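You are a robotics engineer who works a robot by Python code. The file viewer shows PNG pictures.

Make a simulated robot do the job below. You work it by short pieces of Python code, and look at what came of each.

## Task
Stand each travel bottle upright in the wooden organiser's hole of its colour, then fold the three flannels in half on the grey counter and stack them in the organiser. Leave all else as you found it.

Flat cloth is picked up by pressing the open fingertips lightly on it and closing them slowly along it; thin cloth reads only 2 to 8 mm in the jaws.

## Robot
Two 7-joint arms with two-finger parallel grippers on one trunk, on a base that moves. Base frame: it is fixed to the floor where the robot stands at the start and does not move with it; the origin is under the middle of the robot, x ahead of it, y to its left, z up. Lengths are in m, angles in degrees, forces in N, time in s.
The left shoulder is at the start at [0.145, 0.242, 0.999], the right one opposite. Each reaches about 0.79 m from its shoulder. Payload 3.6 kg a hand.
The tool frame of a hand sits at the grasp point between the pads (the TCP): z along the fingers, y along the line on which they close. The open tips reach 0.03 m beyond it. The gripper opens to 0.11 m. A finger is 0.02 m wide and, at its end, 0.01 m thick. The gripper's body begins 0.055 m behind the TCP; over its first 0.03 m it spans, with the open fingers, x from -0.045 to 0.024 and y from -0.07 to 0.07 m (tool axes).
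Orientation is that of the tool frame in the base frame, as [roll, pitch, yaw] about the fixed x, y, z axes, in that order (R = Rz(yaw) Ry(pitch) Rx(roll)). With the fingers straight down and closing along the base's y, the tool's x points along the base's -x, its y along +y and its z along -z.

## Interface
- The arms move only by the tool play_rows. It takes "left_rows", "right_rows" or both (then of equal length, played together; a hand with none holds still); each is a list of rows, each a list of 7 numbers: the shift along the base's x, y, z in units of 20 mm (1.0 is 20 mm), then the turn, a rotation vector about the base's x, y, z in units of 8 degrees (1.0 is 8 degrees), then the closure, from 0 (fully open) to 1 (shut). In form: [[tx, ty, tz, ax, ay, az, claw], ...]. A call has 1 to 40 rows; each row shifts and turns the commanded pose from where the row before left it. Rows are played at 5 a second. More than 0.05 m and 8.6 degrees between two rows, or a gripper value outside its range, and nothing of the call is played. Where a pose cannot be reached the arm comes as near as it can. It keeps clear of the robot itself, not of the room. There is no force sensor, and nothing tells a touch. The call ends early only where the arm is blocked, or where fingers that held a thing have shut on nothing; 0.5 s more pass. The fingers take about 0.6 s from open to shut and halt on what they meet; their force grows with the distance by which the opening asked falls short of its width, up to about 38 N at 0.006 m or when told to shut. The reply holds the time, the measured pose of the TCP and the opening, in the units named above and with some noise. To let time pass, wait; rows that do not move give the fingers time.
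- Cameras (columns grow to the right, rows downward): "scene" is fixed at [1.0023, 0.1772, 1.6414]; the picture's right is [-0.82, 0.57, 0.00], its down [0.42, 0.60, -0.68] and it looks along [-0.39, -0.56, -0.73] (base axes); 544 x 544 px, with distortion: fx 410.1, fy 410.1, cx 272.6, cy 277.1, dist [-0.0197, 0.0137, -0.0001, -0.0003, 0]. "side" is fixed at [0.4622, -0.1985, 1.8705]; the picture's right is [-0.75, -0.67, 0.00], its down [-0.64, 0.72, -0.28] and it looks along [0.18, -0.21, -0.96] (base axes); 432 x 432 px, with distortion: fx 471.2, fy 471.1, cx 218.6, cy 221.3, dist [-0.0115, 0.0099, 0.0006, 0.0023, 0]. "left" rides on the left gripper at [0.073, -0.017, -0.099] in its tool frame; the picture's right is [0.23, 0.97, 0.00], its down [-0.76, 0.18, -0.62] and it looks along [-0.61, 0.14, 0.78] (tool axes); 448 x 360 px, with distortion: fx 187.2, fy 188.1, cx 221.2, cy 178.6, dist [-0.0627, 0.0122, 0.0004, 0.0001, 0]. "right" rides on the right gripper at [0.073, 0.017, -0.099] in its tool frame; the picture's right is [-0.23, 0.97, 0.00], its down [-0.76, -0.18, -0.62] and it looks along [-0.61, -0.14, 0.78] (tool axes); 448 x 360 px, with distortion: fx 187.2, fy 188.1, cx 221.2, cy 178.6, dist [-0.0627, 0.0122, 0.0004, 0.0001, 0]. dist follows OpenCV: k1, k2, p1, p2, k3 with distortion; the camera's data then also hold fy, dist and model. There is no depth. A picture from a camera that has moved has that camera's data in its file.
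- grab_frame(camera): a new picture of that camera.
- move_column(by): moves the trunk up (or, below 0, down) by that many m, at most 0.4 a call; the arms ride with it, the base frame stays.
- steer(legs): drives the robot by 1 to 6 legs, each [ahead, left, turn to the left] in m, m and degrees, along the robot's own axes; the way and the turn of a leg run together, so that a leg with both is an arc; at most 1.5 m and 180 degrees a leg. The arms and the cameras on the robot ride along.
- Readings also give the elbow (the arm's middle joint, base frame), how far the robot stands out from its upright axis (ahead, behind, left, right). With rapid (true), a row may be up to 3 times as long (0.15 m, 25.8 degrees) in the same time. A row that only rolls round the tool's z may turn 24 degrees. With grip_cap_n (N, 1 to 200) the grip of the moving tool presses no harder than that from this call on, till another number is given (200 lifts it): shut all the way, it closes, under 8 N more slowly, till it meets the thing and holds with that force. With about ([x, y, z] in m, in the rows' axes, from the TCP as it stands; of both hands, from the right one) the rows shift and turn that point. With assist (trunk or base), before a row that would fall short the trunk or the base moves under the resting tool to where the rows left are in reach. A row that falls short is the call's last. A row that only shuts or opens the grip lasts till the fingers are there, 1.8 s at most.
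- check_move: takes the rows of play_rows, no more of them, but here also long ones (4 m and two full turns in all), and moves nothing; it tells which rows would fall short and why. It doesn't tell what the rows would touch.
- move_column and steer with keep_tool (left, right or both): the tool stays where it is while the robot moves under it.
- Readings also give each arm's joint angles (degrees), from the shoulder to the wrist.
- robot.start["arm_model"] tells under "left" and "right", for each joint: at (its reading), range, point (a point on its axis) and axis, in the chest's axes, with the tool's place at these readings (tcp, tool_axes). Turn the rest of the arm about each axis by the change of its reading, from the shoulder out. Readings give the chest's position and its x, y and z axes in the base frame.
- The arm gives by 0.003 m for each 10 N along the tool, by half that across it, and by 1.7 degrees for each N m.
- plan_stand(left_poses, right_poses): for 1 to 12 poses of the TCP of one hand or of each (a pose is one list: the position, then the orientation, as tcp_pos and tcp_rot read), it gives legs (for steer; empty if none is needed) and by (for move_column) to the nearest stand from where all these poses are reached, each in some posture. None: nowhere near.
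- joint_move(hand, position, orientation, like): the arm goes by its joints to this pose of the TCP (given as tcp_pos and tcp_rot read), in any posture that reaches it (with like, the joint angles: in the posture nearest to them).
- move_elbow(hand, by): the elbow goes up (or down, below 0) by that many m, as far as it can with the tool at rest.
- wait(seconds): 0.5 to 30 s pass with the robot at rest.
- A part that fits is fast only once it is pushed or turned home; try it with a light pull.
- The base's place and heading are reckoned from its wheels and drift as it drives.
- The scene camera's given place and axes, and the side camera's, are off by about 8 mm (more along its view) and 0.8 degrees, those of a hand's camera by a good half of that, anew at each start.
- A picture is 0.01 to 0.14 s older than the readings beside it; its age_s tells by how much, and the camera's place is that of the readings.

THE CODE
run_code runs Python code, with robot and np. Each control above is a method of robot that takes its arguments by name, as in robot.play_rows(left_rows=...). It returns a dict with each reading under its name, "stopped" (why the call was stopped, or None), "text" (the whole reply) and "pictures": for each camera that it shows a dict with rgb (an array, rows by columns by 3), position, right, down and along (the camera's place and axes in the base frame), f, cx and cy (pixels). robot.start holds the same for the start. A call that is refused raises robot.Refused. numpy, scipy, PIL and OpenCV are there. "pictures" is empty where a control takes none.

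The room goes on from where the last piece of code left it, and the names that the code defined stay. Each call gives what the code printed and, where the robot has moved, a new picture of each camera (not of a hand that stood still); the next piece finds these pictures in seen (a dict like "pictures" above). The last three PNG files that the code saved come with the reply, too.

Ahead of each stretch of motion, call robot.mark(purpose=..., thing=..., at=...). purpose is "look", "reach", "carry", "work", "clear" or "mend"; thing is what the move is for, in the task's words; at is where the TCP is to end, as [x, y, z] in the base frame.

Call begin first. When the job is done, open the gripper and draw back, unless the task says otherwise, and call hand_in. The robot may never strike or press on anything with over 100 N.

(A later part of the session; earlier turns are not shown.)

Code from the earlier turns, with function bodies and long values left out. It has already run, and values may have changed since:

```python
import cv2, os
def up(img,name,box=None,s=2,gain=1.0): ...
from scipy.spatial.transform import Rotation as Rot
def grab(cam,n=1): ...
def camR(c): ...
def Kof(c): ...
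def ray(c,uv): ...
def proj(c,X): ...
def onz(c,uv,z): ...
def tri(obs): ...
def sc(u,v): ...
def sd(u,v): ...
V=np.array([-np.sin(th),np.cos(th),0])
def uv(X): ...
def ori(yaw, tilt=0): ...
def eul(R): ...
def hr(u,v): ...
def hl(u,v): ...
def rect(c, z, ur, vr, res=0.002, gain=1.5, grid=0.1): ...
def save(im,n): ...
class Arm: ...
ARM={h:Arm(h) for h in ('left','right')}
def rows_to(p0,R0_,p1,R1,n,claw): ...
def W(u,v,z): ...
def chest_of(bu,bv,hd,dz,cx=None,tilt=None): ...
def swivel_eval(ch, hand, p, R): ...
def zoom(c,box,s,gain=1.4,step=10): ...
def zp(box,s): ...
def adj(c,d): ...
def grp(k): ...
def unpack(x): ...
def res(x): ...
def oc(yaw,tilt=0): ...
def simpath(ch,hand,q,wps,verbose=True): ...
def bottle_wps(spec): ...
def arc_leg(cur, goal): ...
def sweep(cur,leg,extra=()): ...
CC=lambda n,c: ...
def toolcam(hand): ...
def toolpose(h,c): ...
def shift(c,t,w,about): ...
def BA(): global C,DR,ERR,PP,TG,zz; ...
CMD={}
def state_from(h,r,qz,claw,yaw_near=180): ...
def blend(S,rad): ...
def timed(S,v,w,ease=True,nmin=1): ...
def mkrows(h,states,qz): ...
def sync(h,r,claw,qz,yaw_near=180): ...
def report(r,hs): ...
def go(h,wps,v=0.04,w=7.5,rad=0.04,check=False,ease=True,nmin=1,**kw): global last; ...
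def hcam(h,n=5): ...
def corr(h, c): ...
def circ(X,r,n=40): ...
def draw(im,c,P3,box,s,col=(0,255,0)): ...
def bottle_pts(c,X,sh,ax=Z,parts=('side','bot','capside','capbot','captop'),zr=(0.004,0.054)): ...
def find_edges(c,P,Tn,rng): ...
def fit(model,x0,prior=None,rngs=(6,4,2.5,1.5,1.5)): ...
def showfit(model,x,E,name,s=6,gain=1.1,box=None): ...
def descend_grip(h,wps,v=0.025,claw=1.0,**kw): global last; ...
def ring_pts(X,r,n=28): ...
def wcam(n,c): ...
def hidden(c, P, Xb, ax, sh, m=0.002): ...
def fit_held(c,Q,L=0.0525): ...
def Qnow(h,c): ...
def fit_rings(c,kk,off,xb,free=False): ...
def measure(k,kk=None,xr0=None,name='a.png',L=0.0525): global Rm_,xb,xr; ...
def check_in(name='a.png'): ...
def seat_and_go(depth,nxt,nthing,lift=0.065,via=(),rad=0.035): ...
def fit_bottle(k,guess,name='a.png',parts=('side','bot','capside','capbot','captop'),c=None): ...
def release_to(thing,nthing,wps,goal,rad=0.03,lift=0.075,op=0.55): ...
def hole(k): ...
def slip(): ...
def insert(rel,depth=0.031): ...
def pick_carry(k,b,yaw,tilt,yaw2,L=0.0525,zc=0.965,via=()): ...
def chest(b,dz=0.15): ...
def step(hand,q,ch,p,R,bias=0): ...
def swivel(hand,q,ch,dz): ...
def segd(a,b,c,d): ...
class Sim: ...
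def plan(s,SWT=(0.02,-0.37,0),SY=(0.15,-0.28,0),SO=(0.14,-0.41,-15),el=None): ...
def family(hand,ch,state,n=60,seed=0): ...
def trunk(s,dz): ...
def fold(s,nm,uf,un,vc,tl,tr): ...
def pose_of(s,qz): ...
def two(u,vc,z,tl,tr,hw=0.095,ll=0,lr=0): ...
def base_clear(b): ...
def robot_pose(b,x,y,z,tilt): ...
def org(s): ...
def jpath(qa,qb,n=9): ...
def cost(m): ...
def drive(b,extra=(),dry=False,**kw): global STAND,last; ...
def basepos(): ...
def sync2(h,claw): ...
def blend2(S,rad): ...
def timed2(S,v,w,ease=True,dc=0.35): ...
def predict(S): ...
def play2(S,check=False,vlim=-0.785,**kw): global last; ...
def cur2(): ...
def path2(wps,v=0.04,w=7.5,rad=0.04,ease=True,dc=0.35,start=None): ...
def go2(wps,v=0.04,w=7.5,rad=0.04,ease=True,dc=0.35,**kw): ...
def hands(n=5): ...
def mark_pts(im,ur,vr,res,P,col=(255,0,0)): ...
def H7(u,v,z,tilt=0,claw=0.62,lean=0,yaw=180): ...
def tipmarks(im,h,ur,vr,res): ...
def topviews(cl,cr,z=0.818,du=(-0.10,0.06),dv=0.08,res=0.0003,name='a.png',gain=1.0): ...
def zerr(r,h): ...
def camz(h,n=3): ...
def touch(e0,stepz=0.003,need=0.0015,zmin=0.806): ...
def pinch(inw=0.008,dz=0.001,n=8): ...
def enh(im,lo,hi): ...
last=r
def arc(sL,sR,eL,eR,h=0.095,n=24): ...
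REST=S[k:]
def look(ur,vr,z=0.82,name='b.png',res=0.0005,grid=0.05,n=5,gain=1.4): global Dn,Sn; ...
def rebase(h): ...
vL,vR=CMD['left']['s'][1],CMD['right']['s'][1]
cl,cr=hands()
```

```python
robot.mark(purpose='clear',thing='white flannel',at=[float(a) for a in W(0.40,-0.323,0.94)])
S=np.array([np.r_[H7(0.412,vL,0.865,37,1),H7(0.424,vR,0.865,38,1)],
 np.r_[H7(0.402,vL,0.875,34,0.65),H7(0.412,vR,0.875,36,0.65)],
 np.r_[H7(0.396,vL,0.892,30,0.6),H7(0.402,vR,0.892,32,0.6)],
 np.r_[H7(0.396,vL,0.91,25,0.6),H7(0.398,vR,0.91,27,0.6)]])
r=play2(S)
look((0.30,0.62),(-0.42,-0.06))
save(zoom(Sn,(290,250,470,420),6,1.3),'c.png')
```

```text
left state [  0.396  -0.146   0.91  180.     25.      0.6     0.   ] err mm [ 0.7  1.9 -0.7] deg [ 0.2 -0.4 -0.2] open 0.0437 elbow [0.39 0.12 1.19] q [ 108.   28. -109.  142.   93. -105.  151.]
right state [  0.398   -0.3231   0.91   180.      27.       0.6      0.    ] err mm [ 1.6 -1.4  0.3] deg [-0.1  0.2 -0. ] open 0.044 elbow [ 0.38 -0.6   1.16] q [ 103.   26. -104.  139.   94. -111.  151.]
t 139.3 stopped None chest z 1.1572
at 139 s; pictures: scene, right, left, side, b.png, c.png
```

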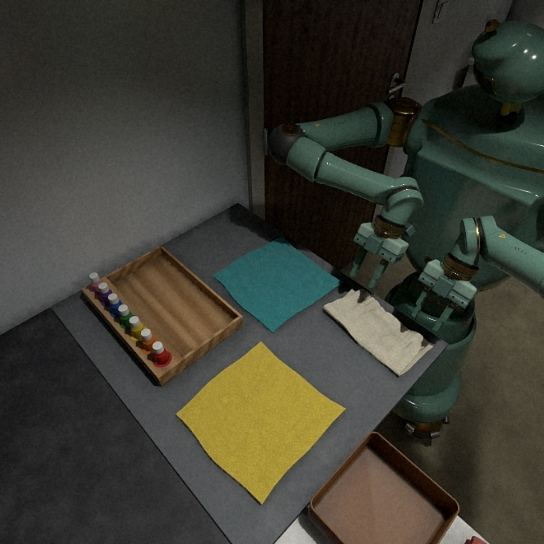

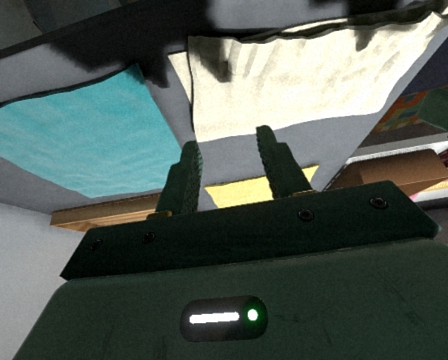

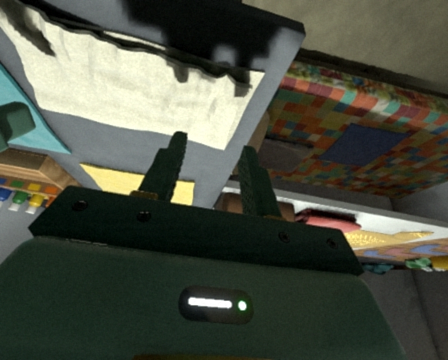

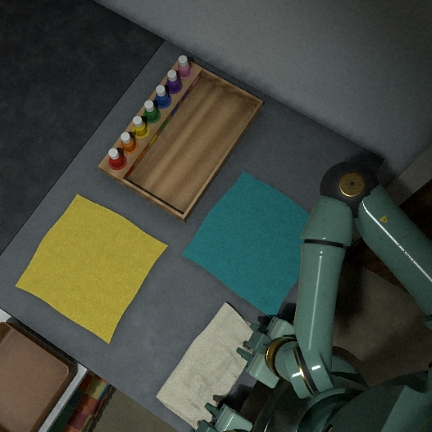

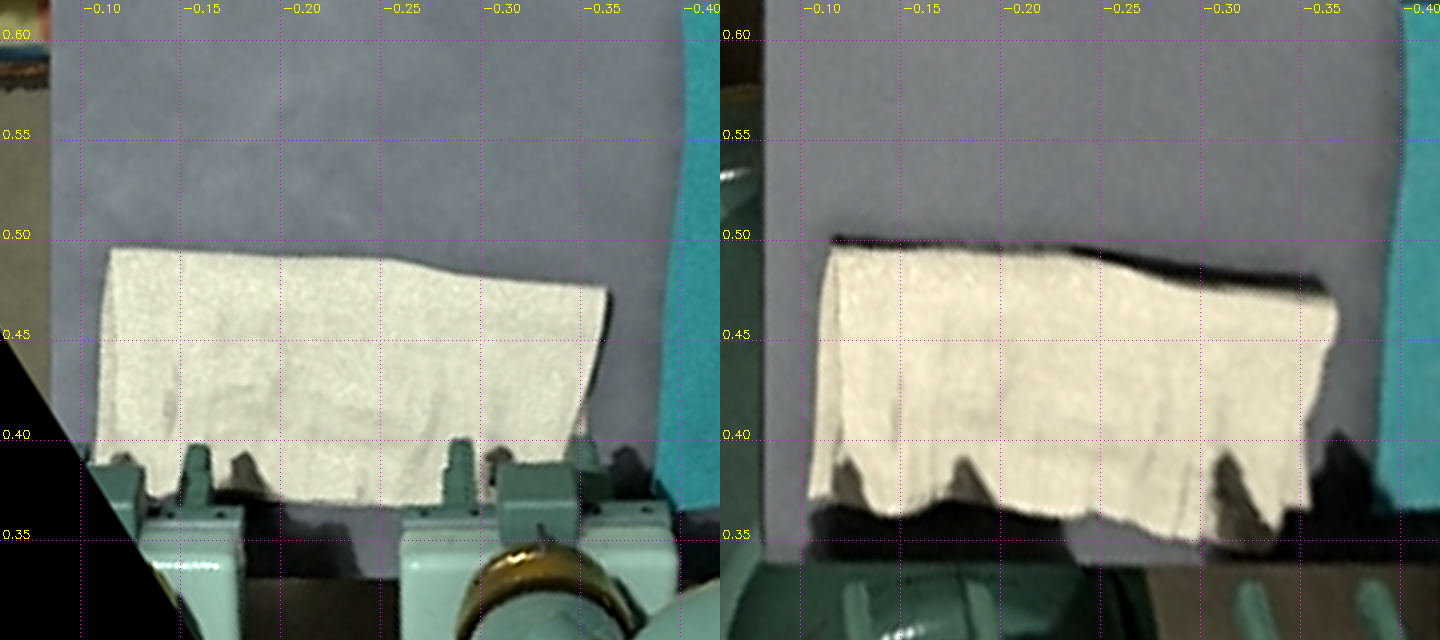

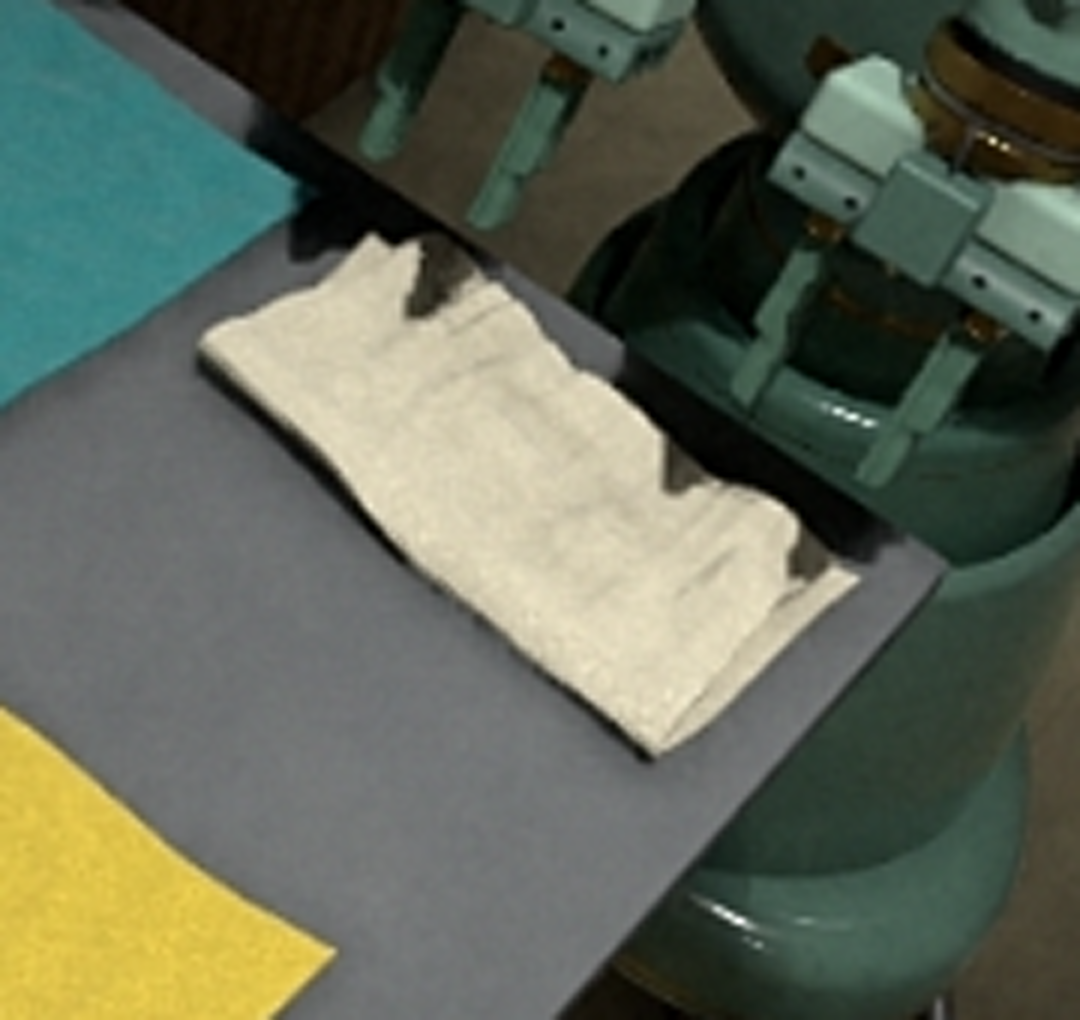

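```python
def simnow(): return Sim(basepos(),{h:last[h+'_joint angles'] for h in('left','right')},last['chest position'][2]-1.0063)
def run_sim(s,wps,verbose=False):
    em=0;vm=0;mm=99;zm=9
    for L_,R_ in wps:
        for h,st_ in(('left',L_),('right',R_)):
            p,R0_,_=s.pose(h); p1,R1_=pose_of(st_,0.03); w=(R1_*R0_.inv()).as_rotvec(); n=int(max(2,np.linalg.norm(p1-p)/0.035,np.degrees(np.linalg.norm(w))/8))
            for i in range(1,n+1):
                s.q[h],e,P=step(h,s.q[h],chest(s.b,s.dz),p+(p1-p)*i/n,Rot.from_rotvec(w*i/n)*R0_); em=max(em,e); zm=min(zm,P[3][2])
                if h=='right': vm=min(vm,P[3]@V)
            mm=min(mm,np.minimum(s.q[h]-ARM[h].rng[:,0],ARM[h].rng[:,1]-s.q[h]).min())
        if verbose: s.show('',em,vm)
    return em,vm,mm,zm
def foldwps(uf,un,vl,vr,t0l,t0r,lean,te=38):
    return [(H7(uf,vl,0.86,t0l),H7(uf,vr,0.86,t0r)),(H7(uf,vl,0.825,t0l),H7(uf,vr,0.825,t0r)),(H7(un+0.125,vl,0.897,30,1,lean*0.7),H7(un+0.125,vr,0.897,30,1,lean*0.7)),(H7(un+0.052,vl,0.862,te,1,lean),H7(un+0.052,vr,0.862,te,1,lean)),(H7(un+0.03,vl,0.905,te-12,1,lean),H7(un+0.03,vr,0.905,te-12,1,lean))]
for b in [(0.05,-0.23,-22),(0.03,-0.25,-22),(0.02,-0.22,-28),(0.04,-0.20,-30),(0.02,-0.28,-18),(0.0,-0.26,-22)]:
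    for lean in(10,20):
        s=simnow(); s.b=np.array(b,float); print(b,lean,np.round(run_sim(s,foldwps(0.608,0.36,-0.435,-0.612,5,12,lean)),3),s.q['left'].round(0),s.q['right'].round(0))
```

```text
(0.05, -0.23, -22) 10 [ 0.036 -0.79   3.     1.082] [ 141.  -20. -125.  114.  103.  -57.  169.] [ 89.  61. -90. 136.  81. -95.  83.]
(0.05, -0.23, -22) 20 [ 0.01  -0.783  3.     0.901] [  46.   -3.  -66.  122.   78. -161.  169.] [  91.   55.  -95.  138.   80. -109.   93.]
(0.03, -0.25, -22) 10 [ 0.029 -0.802  3.     0.916] [  53.    2.  -66.  119.   89. -161.  169.] [ 90.  55. -91. 133.  82. -97.  87.]
(0.03, -0.25, -22) 20 [ 0.008 -0.791  3.     0.911] [  47.    2.  -64.  125.   81. -161.  169.] [  92.   49.  -96.  134.   82. -111.   96.]
(0.02, -0.22, -28) 10 [ 0.032 -0.768  3.     1.074] [ 145.  -18. -134.  116.  101.  -49.  169.] [ 90.  49. -89. 124.  82. -93.  75.]
(0.02, -0.22, -28) 20 [ 0.009 -0.76   3.     0.908] [  46.    3.  -60.  123.   79. -161.  169.] [  92.   44.  -94.  125.   80. -104.   84.]
(0.04, -0.2, -30) 10 [ 0.21  -0.707  3.     1.095] [ 145.  -20. -132.  113.  105.  -51.  169.] [  95.   -5.  -71.    5.  114. -121.   18.]
(0.04, -0.2, -30) 20 [ 0.22  -0.707  3.     0.876] [  26.  -16.  -48.  121.   47. -161.  140.] [  94.  -12.  -81.    5.  108. -119.   27.]
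(0.02, -0.28, -18) 10 [ 0.023 -0.824  3.     0.922] [  55.    4.  -68.  121.   93. -161.  169.] [  91.   55.  -93.  136.   83. -102.   96.]
(0.02, -0.28, -18) 20 [ 0.002 -0.81   3.     0.918] [  49.    4.  -65.  127.   85. -161.  169.] [  94.   48.  -98.  137.   85. -116.  106.]
(0.0, -0.26, -22) 10 [ 0.019 -0.802  3.     0.935] [  56.    5.  -65.  119.   94. -161.  169.] [ 91.  50. -91. 128.  83. -97.  86.]
(0.0, -0.26, -22) 20 [ 0.    -0.79   3.     0.944] [  56.    8.  -66.  124.   85. -153.  169.] [  94.   44.  -96.  128.   83. -109.   95.]
at 139 s; pictures: none, as the robot has not moved
```

```python
def foldwps(uf,un,vl,vr,t0l,t0r,lean,te=38,yl=(180,180),yr=(180,180)):
    ml,mr=np.mean(yl),np.mean(yr)
    return [(H7(uf,vl,0.86,t0l,yaw=yl[0]),H7(uf,vr,0.86,t0r,yaw=yr[0])),(H7(uf,vl,0.825,t0l,yaw=yl[0]),H7(uf,vr,0.825,t0r,yaw=yr[0])),(H7(un+0.125,vl,0.897,30,1,lean*0.7,ml),H7(un+0.125,vr,0.897,30,1,lean*0.7,mr)),(H7(un+0.052,vl,0.862,te,1,lean,yl[1]),H7(un+0.052,vr,0.862,te,1,lean,yr[1])),(H7(un+0.03,vl,0.905,te-12,1,lean,yl[1]),H7(un+0.03,vr,0.905,te-12,1,lean,yr[1]))]
for b in [(0.02,-0.23,-26),(0.0,-0.24,-26),(0.02,-0.21,-24),(0.0,-0.25,-30)]:
    for lean,yl,yr in[(0,(165,150),(165,155)),(5,(170,155),(170,160)),(10,(170,160),(175,165))]:
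        s=simnow(); s.b=np.array(b,float); print(b,lean,yl,np.round(run_sim(s,foldwps(0.608,0.36,-0.435,-0.612,5,15,lean,38,yl,yr)),3),s.q['left'].round(0),s.q['right'].round(0))
```

```text
(0.02, -0.23, -26) 0 (165, 150) [ 0.    -0.776 19.072  1.083] [ 105.    8. -104.  118.   94. -102.  142.] [ 93.  48. -92. 125.  86. -97. 108.]
(0.02, -0.23, -26) 5 (170, 155) [ 0.    -0.774 11.149  1.081] [ 104.    9. -104.  121.   91. -102.  150.] [  92.   48.  -93.  126.   84. -100.  105.]
(0.02, -0.23, -26) 10 (170, 160) [ 0.    -0.771  3.     1.079] [ 102.   10. -103.  123.   87. -104.  158.] [  92.   47.  -93.  127.   82. -103.  102.]
(0.0, -0.24, -26) 0 (165, 150) [ 0.001 -0.776  9.102  1.076] [ 105.   12. -104.  119.   93. -101.  139.] [ 91.  44. -90. 121.  86. -99. 108.]
(0.0, -0.24, -26) 5 (170, 155) [ 0.204 -0.734  3.     1.093] [ 104.   13. -104.  121.   89. -100.  147.] [  95.  -13.  -78.    5.  108. -121.   55.]
(0.0, -0.24, -26) 10 (170, 160) [ 0.001 -0.771  6.922  1.072] [ 102.   14. -104.  123.   85. -101.  154.] [  91.   42.  -91.  123.   83. -104.  102.]
(0.02, -0.21, -24) 0 (165, 150) [ 0.    -0.763 18.457  1.083] [ 105.    3. -103.  112.   95. -100.  138.] [ 92.  54. -91. 126.  85. -95. 104.]
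(0.02, -0.21, -24) 5 (170, 155) [ 0.    -0.762 15.342  1.082] [ 104.    4. -104.  114.   91. -100.  146.] [ 92.  54. -92. 127.  83. -98. 101.]
(0.02, -0.21, -24) 10 (170, 160) [ 0.    -0.76   6.656  1.082] [ 103.    5. -104.  117.   87. -100.  154.] [  91.   53.  -92.  128.   81. -100.   98.]
(0.0, -0.25, -30) 0 (165, 150) [ 0.014 -0.775  7.575  1.07 ] [ 105.   18. -105.  125.   93. -103.  143.] [  91.   37.  -89.  117.   87. -100.  108.]
(0.0, -0.25, -30) 5 (170, 155) [ 0.014 -0.773  8.019  1.069] [ 104.   19. -105.  127.   89. -103.  151.] [  91.   36.  -90.  118.   85. -102.  105.]
(0.0, -0.25, -30) 10 (170, 160) [ 0.014 -0.77   3.     1.067] [ 100.   20. -103.  129.   86. -107.  159.] [  91.   35.  -91.  119.   83. -105.  101.]
at 139 s; pictures: none, as the robot has not moved
```

```python
robot.mark(purpose='reach',thing='teal flannel',at=[float(a) for a in W(0.60,-0.62,0.855)])
r=drive((0.025,-0.21,-23.5))
sync2('left',0.6); sync2('right',0.6)
r=go2([(H7(0.57,-0.415,0.895,10,0.55,0,168),H7(0.56,-0.60,0.895,16,0.55,0,170)),(H7(0.608,-0.433,0.855,5,0.55,0,170),H7(0.60,-0.628,0.855,14,0.55,0,172))],rad=0.05)
def tipmarks(im,h,ur,vr,res):
    op=last[h+'_opening']; Rm=Rot.from_euler('xyz',last[h+'_tcp_rot'],degrees=True).as_matrix(); p=np.array(last[h+'_tcp_pos'])
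    for sg in(-1,1):
        Q=[uv(p+Rm@np.array([a,sg*(op/2+b),0.03])) for a,b in((-0.01,0),(0.01,0),(0.01,0.01),(-0.01,0.01))]
        cv2.polylines(im,[np.array([[(vr[1]-q[1])/res,(ur[1]-q[0])/res] for q in Q]).round().astype(np.int32)],True,(255,0,0),1)
    return im
cl,cr=hands(); topviews(cl,cr,z=0.825,gain=1.5)
```

```text
leg [  0.007   0.031 -22.2  ]
{'bin': 0.21, 'pedal': 0.196, 'leg': 0.101, 'wall': 0.323} min v of extras [np.float64(-0.682)] end [ 0.058 -0.203]
base [  0.027  -0.21  -23.7  ] stopped None t 141.0
left [ 0.405 -0.263  0.937] [179.8, 25.5, 166.6] 0.0437 elbow [ 0.51 -0.02  1.19]
right [ 0.339 -0.43   0.937] [-179.9, 26.9, 167.0] 0.044 elbow [ 0.23 -0.68  1.16]
left state [  0.608  -0.433   0.855 170.      5.      0.55    0.   ] err mm [ 0.3 -0.3 -0.8] deg [-0.  -0.1 -0.1] open 0.0497 elbow [ 0.47 -0.17  1.12] q [ 93.   1. -95.  49. 112. -96.  92.]
right state [  0.6    -0.628   0.855 172.     14.      0.55    0.   ] err mm [ 0.4 -0.4  0.5] deg [0.2 0.1 0. ] open 0.05 elbow [ 0.26 -0.64  1.1 ] q [ 89.  16. -83.  49. 100. -86.  43.]
t 143.6 stopped None chest z 1.1574
at 144 s; pictures: scene, right, left, side, a.png
```

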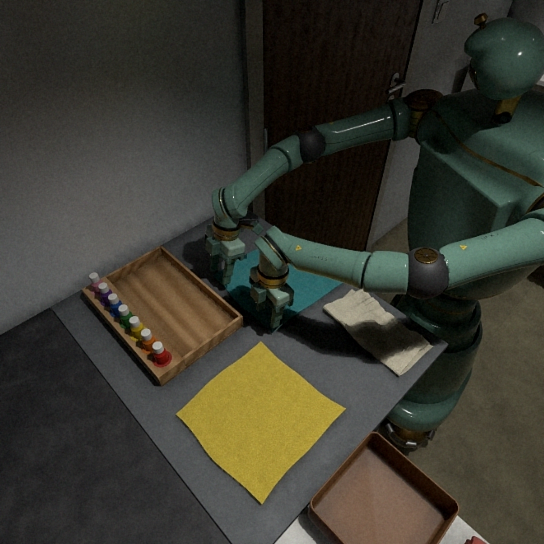

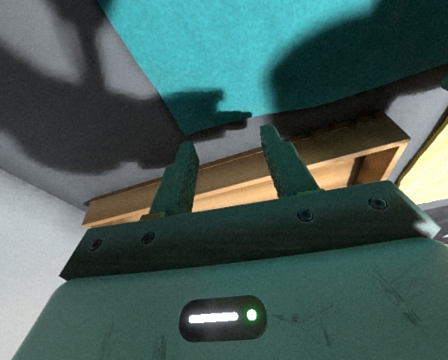

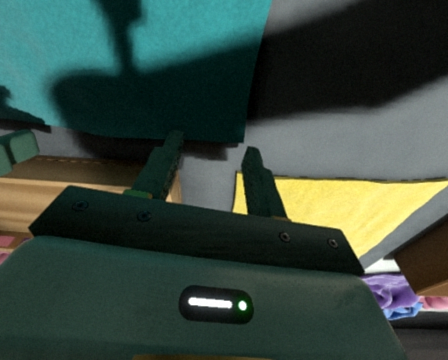

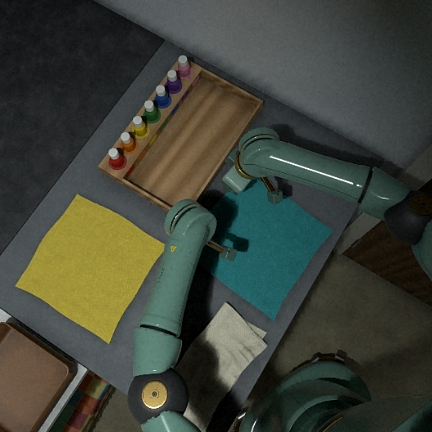

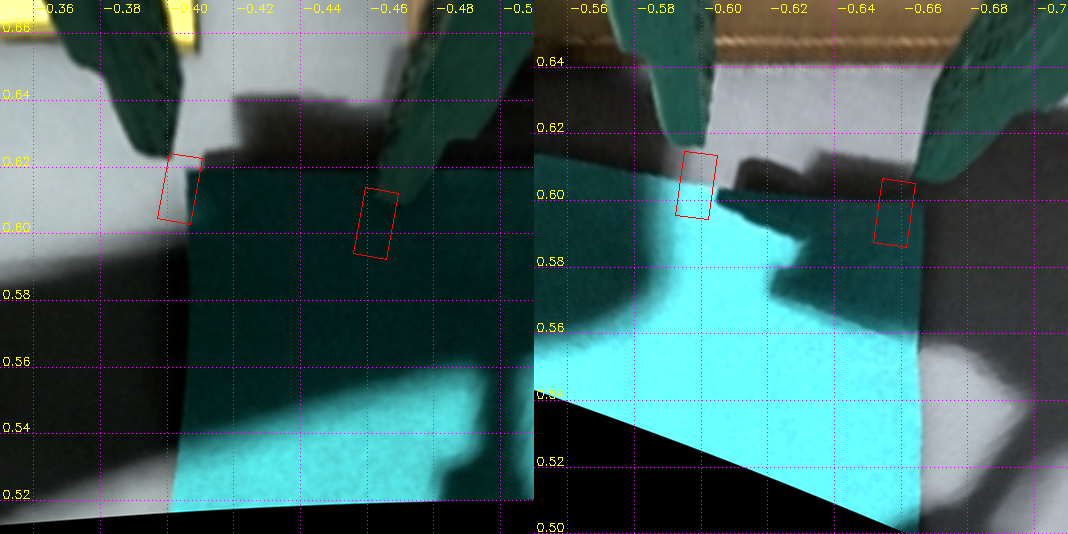

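```python
def zfree(): return {h:camz(h,3) for h in('left','right')}
def press(L_,R_,want=0.0045,e0=None):
    e0=e0 or zfree()
    a=L_.copy();b=R_.copy();a[2]+=0.008;b[2]+=0.008
    r=go2([(a,b),(L_,R_)],v=0.012,rad=0.004,ease=False)
    for it in range(5):
        e={h:camz(h,3)-e0[h] for h in e0}; print('give mm',{h:round(float(e[h])*1000,1) for h in e})
        d={h:(want-e[h] if e[h]>0.001 else 0.004) for h in e}
        if all(abs(x)<0.0012 for x in d.values()): break
        S=cur2(); S[2]-=d['left'] if abs(d['left'])>=0.0007 else 0; S[9]-=d['right'] if abs(d['right'])>=0.0007 else 0
        r=play2(np.array([S]))
        if r is None or r['stopped']: break
    print('contact z',{h:round(float(CMD[h]['s'][2]+e[h]),4) for h in e})
press(H7(0.611,-0.440,0.8225,3,0.58,0,176),H7(0.598,-0.633,0.824,13,0.58,0,174))
cl,cr=hands(3); topviews(cl,cr,z=0.825,gain=1.8)
```

```text
left state [  0.611   -0.44     0.8225 176.       3.       0.58     0.    ] err mm [-0.2  0.5  3.6] deg [-0.1 -0.1  0.1] open 0.0467 elbow [ 0.45 -0.19  1.1 ] q [ 90.  -5. -94.  36. 112. -94.  90.]
right state [  0.598  -0.633   0.824 174.     13.      0.58    0.   ] err mm [-0.7  0.2  3.1] deg [ 0.1 -0.2  0. ] open 0.0469 elbow [ 0.26 -0.63  1.08] q [ 86.  15. -83.  45.  99. -83.  37.]
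t 144.7 stopped None chest z 1.1578
give mm {'left': 4.1, 'right': 2.8}
left state [  0.611   -0.44     0.8225 176.       3.       0.58     0.    ] err mm [-0.3  0.7  3.7] deg [-0.2 -0.1 -0. ] open 0.0467 elbow [ 0.46 -0.19  1.1 ] q [ 90.  -5. -94.  36. 112. -94.  90.]
right state [  0.598   -0.633    0.8223 174.      13.       0.58     0.    ] err mm [-0.7  0.3  4.6] deg [ 0.  -0.2 -0. ] open 0.0469 elbow [ 0.26 -0.63  1.08] q [ 86.  15. -83.  44.  99. -83.  37.]
t 145.1 stopped None chest z 1.1576
give mm {'left': 4.2, 'right': 4.5}
contact z {'left': 0.8267, 'right': 0.8267}
at 145 s; pictures: scene, right, left, side, a.png
```

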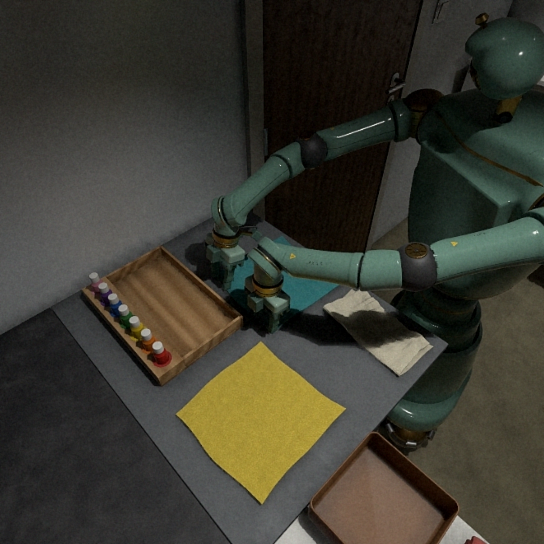

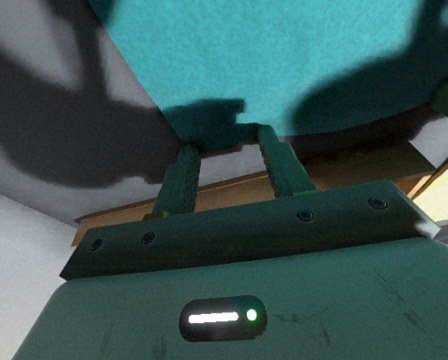

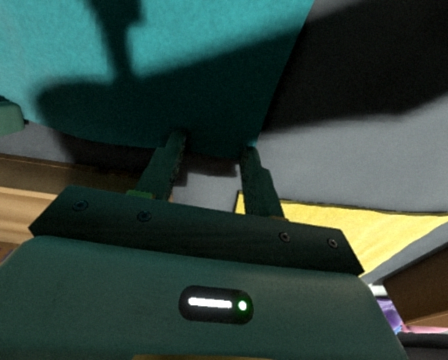

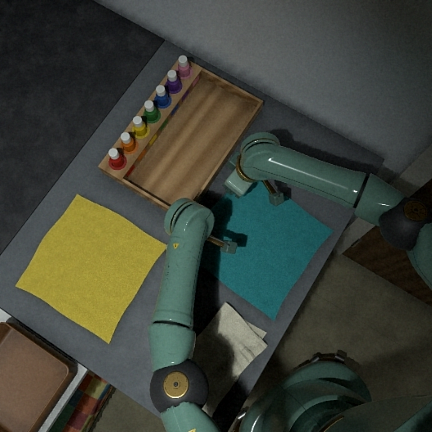

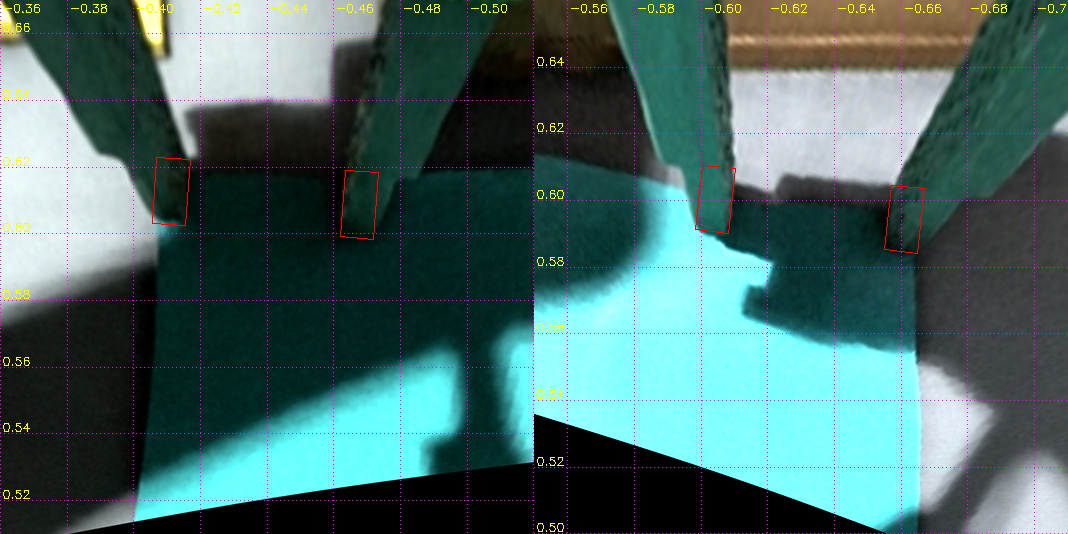

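```python
robot.mark(purpose='work',thing='teal flannel',at=[float(a) for a in W(0.40,-0.62,0.885)])
def pinch(inw=0.005,n=8):
    S0_=cur2(); S1_=S0_.copy(); S1_[1]-=inw; S1_[8]+=inw; S1_[[5,12]]=1.0
    r=play2(np.array([S0_+(S1_-S0_)*f for f in np.linspace(0,1,n+1)[1:]]+[S1_]),grip_cap_n=200)
    for it in range(3):
        if r is None or not r['stopped'] or 'left the tool' not in r['stopped']: break
        for h in('left','right'): sync2(h,1.0 if r[h+'_opening']<0.012 else 1-r[h+'_opening']/0.11)
        if max(r['left_opening'],r['right_opening'])<0.012: break
        S0_=cur2(); S0_[[2,9]]-=0.004; S1_=S0_.copy(); S1_[[5,12]]=1.0; m=max(2,int(max(r['left_opening'],r['right_opening'])/0.006))
        r=play2(np.array([S0_+(S1_-S0_)*f for f in np.linspace(0,1,m+1)]+[S1_]))
    cl,cr=hands(3); save(np.hstack([zoom(cl,(150,70,300,220),4,1.8),zoom(cr,(150,70,300,220),4,1.8)]),'a.png')
    return r
r=pinch()
```

```text
left state [  0.611   -0.445    0.8225 176.       3.       1.       0.    ] err mm [-0.9  3.5  4.3] deg [-0.   0.3  0.1] open 0.0335 elbow [ 0.45 -0.2   1.1 ] q [ 90.  -6. -94.  35. 112. -94.  90.]
right state [  0.598   -0.628    0.8223 174.      13.       1.       0.    ] err mm [-0.  -4.   5.1] deg [-0.1 -0.1 -0. ] open 0.0339 elbow [ 0.26 -0.63  1.08] q [ 86.  15. -83.  45.  99. -83.  37.]
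t 146.7 stopped stopped in row 2 (left hand): the held thing left the tool; the commanded pose is now the measured one chest z 1.1574
time_s: 146.7
left_tcp_pos: [0.6713, -0.3384, 0.8568]
left_tcp_rot: [-180.0, 2.7, -174.7]
left_opening: 0.0335
left_joint angles: [89.9, -5.7, -93.6, 35.0, 112.2, -94.4, 89.9]
left_elbow: [0.4791, -0.1211, 1.098]
right_tcp_pos: [0.6846, -0.5286, 0.8566]
right_tcp_rot: [-179.9, 13.1, -176.8]
right_opening: 0.0339
right_joint angles: [86.1, 14.8, -82.7, 45.1, 98.8, -83.4, 37.3]
right_elbow: [0.359, -0.581, 1.0831]
left joints allow a turn about the tool's z of: [260.0, -80.0]
right joints allow a turn about the tool's z of: [130.0, -210.0]
trunk travel left (down, up): [-0.271, 0.493]
robot x, y, heading: [0.0597, -0.2028, -14.5]
stands out: [0.72, 0.32, 0.3, 0.36]
chest position: [0.122, -0.2168, 1.1574]
chest axes: [[0.9535, -0.245, -0.1753], [0.2488, 0.9686, -0.0001], [0.1698, -0.0435, 0.9845]]
stopped in row 2 (left hand): the held thing left the tool; the commanded pose is now the measured one
left state [  0.61    -0.4415   0.8228 176.1      2.7      1.       0.    ] err mm [-1.6 -5.3  3.3] deg [-1.4 -0.2  0.2] open 0.0042 elbow [ 0.45 -0.2   1.1 ] q [ 90.  -6. -93.  35. 112. -93.  89.]
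right state [  0.598   -0.632    0.8234 173.9773  13.0897   1.       0.0979] err mm [0.7 4.7 3.9] deg [ 0.8 -0.2 -0. ] open 0.0076 elbow [ 0.26 -0.63  1.08] q [ 86.  14. -82.  45.  99. -83.  37.]
t 153.5 stopped None chest z 1.1572
at 154 s; pictures: scene, right, left, side, a.png
```

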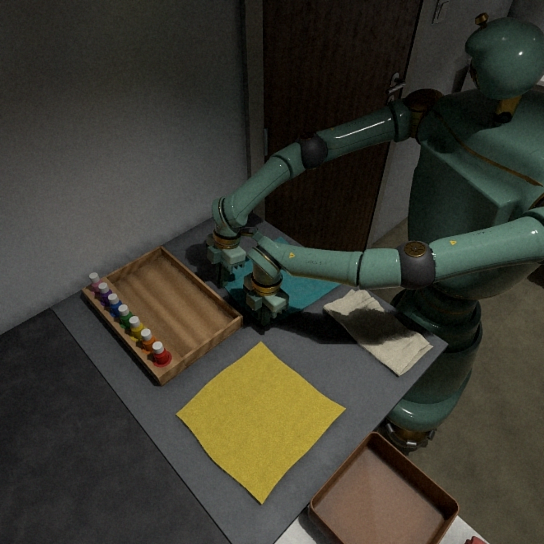

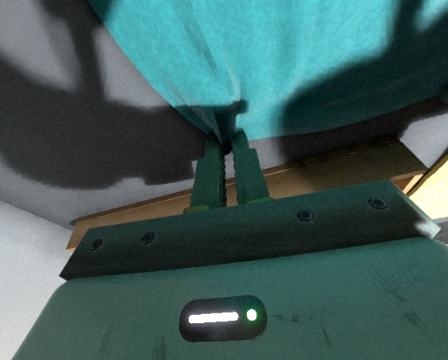

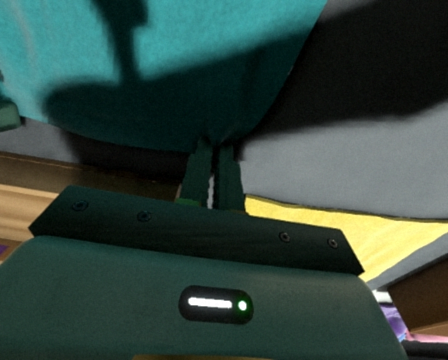

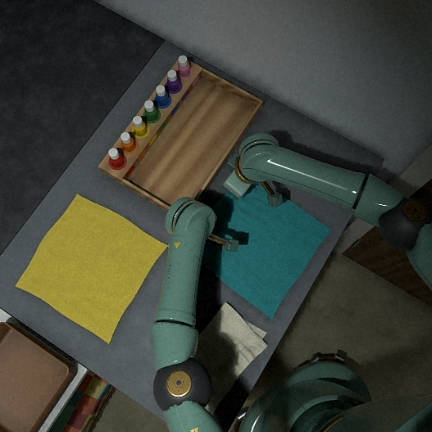

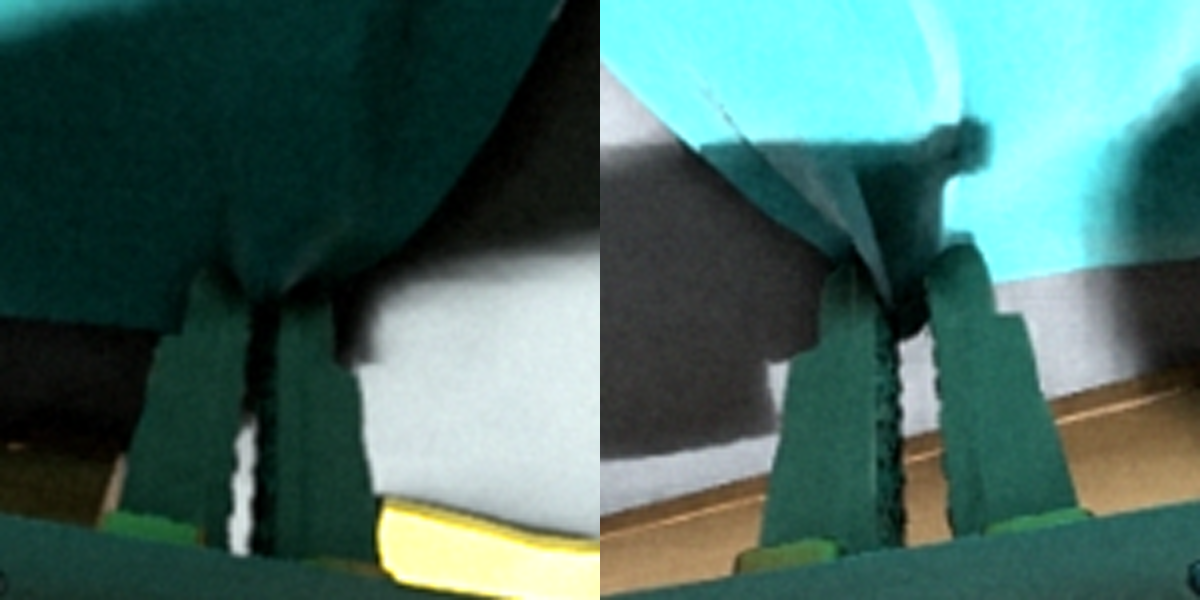

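```python
def fold_arc(eL,eR,h=0.058,ease_in=0.006,v=0.02,check=False):
    sL=CMD['left']['s'].copy(); sR=CMD['right']['s'].copy()
    a=sL.copy();b=sR.copy(); a[1]-=ease_in;b[1]+=ease_in;a[2]+=0.007;b[2]+=0.007;a[6]=b[6]=0
    AR=np.vstack([np.r_[sL,sR],arc(a,b,eL,eR,h)]); S=timed2(AR,v,6)
    return play2(S,check=check)
eL=H7(0.413,-0.4475+0.014,0.862,40,1,3,154); eR=H7(0.402,-0.626+0.014,0.862,47,1,3,158)
r=fold_arc(eL,eR,0.052)
look((0.30,0.62),(-0.70,-0.34))
save(zoom(Sn,(200,200,360,340),7,1.6),'c.png')
cl,cr=hands(3); save(np.hstack([zoom(cl,(100,20,340,220),3,1.5),zoom(cr,(100,20,340,220),3,1.5)]),'a.png')
```

```text
left state [  0.413   -0.4335   0.862  154.      40.       1.       3.    ] err mm [ 1.4 -3.4 -0.8] deg [-0.7  0.  -0.1] open 0.004 elbow [ 0.47 -0.17  1.14] q [ 100.   -1. -115.  114.   73. -104.  158.]
right state [  0.402  -0.612   0.862 158.     47.      1.      3.   ] err mm [-0.   3.7 -1.5] deg [0.8 0.1 0.7] open 0.006 elbow [ 0.06 -0.76  1.06] q [ 72.  57. -92. 132.  39. -89. 111.]
t 156.7 stopped None chest z 1.1578
at 157 s; pictures: scene, right, left, side, b.png, c.png, a.png
```

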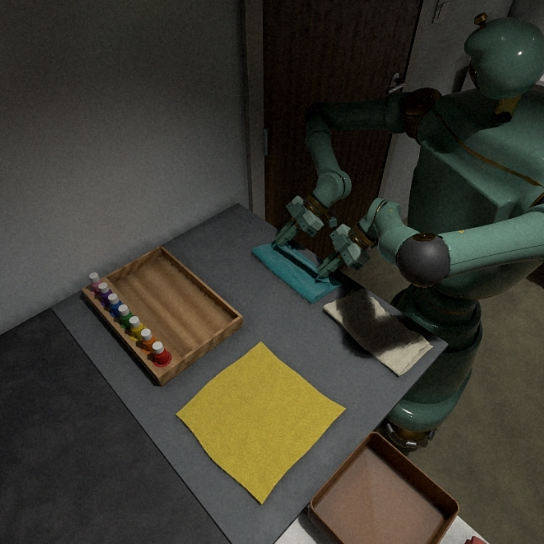

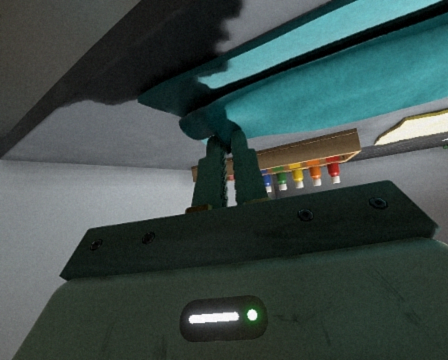

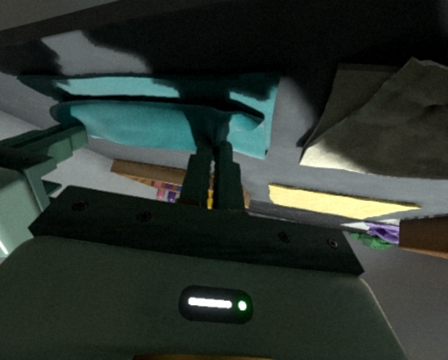

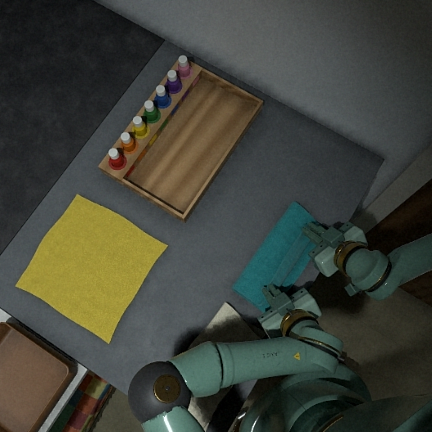

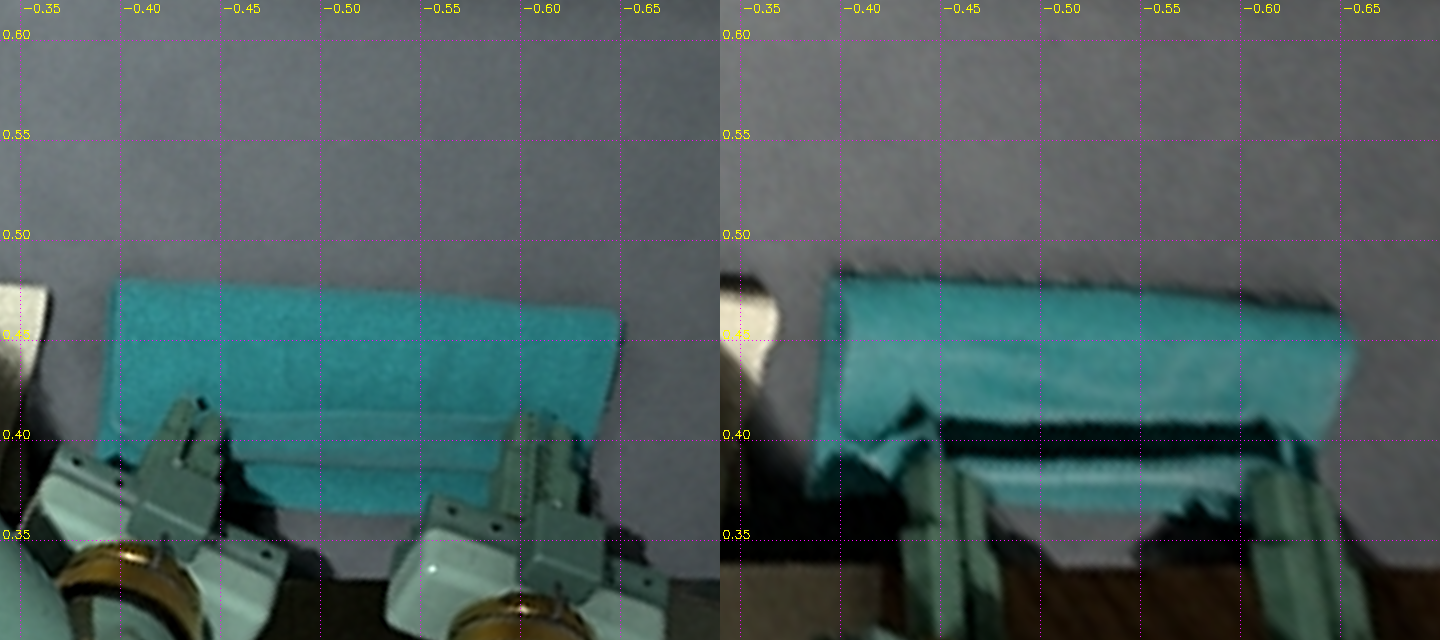

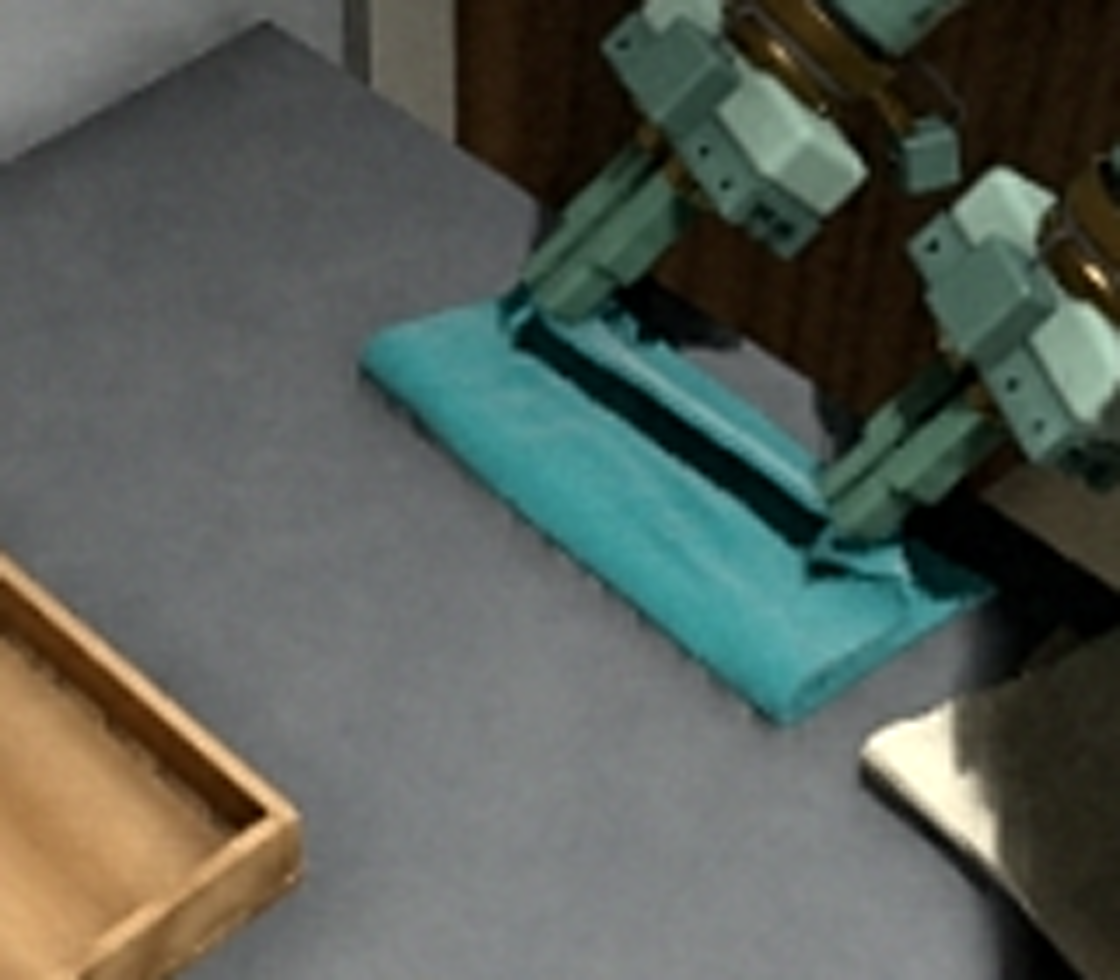

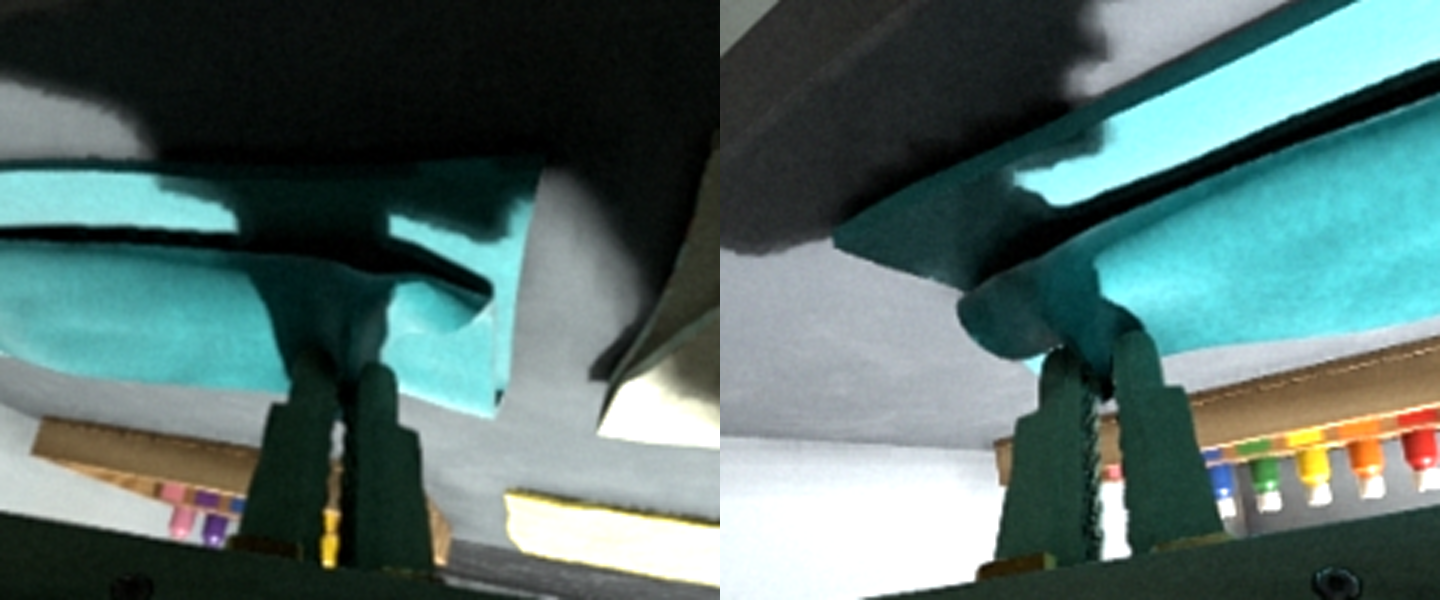

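```python
robot.mark(purpose='clear',thing='teal flannel',at=[float(a) for a in W(0.38,-0.61,0.94)])
def let_fall(inw=0.0,fwd=0.004,up=0.004):
    a=CMD['left']['s'].copy(); b=CMD['right']['s'].copy(); S=[]
    for du,dz,dt,cl_,k in((fwd,up,0,1,1),(fwd+0.010,up+0.011,-2,0.65,1),(fwd+0.018,up+0.028,-6,0.6,0.6),(fwd+0.02,up+0.046,-11,0.6,0.2)):
        S.append(np.r_[a+[-du,-inw*k,dz,0,dt,0,0],b+[-du,inw*k,dz,0,dt,0,0]]); S[-1][[5,12]]=cl_
    return play2(np.array(S))
S=cur2(); S[1]-=0.007; S[8]+=0.007; S[[0,7]]+=0.003; S[[2,9]]+=0.003
r=play2(np.array([S]))
save(zoom(grab('scene',4),(200,200,360,340),7,1.6),'a.png')
if r: r=let_fall(0,0.003,0.003)
look((0.30,0.62),(-0.70,-0.34))
save(zoom(Sn,(200,200,360,340),7,1.6),'c.png')
```

```text
left state [  0.416   -0.4405   0.865  154.      40.       1.       3.    ] err mm [ 0.9 -0.1 -1.1] deg [-0.2  0.2 -0. ] open 0.0039 elbow [ 0.47 -0.18  1.14] q [ 100.   -1. -114.  113.   74. -104.  156.]
right state [  0.405  -0.605   0.865 158.     47.      1.      3.   ] err mm [ 0.  -0.1 -1.8] deg [0.2 0.  0.2] open 0.0052 elbow [ 0.07 -0.75  1.06] q [ 72.  56. -91. 132.  40. -92. 112.]
t 157.4 stopped None chest z 1.1578
left state [  0.393   -0.4405   0.914  154.      29.       0.6      3.    ] err mm [ 0.5 -0.4 -0.8] deg [-0.2 -0.1  0.1] open 0.0438 elbow [ 0.48 -0.17  1.18] q [ 106.    0. -104.  113.   92. -102.  148.]
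right state [  0.382  -0.605   0.914 158.     36.      0.6     3.   ] err mm [ 0.7 -0.9 -1.2] deg [ 0.1 -0.2  0.2] open 0.0441 elbow [ 0.07 -0.77  1.1 ] q [ 84.  59. -87. 137.  69. -99. 109.]
t 158.8 stopped None chest z 1.1574
at 159 s; pictures: scene, right, left, side, a.png, b.png, c.png
```

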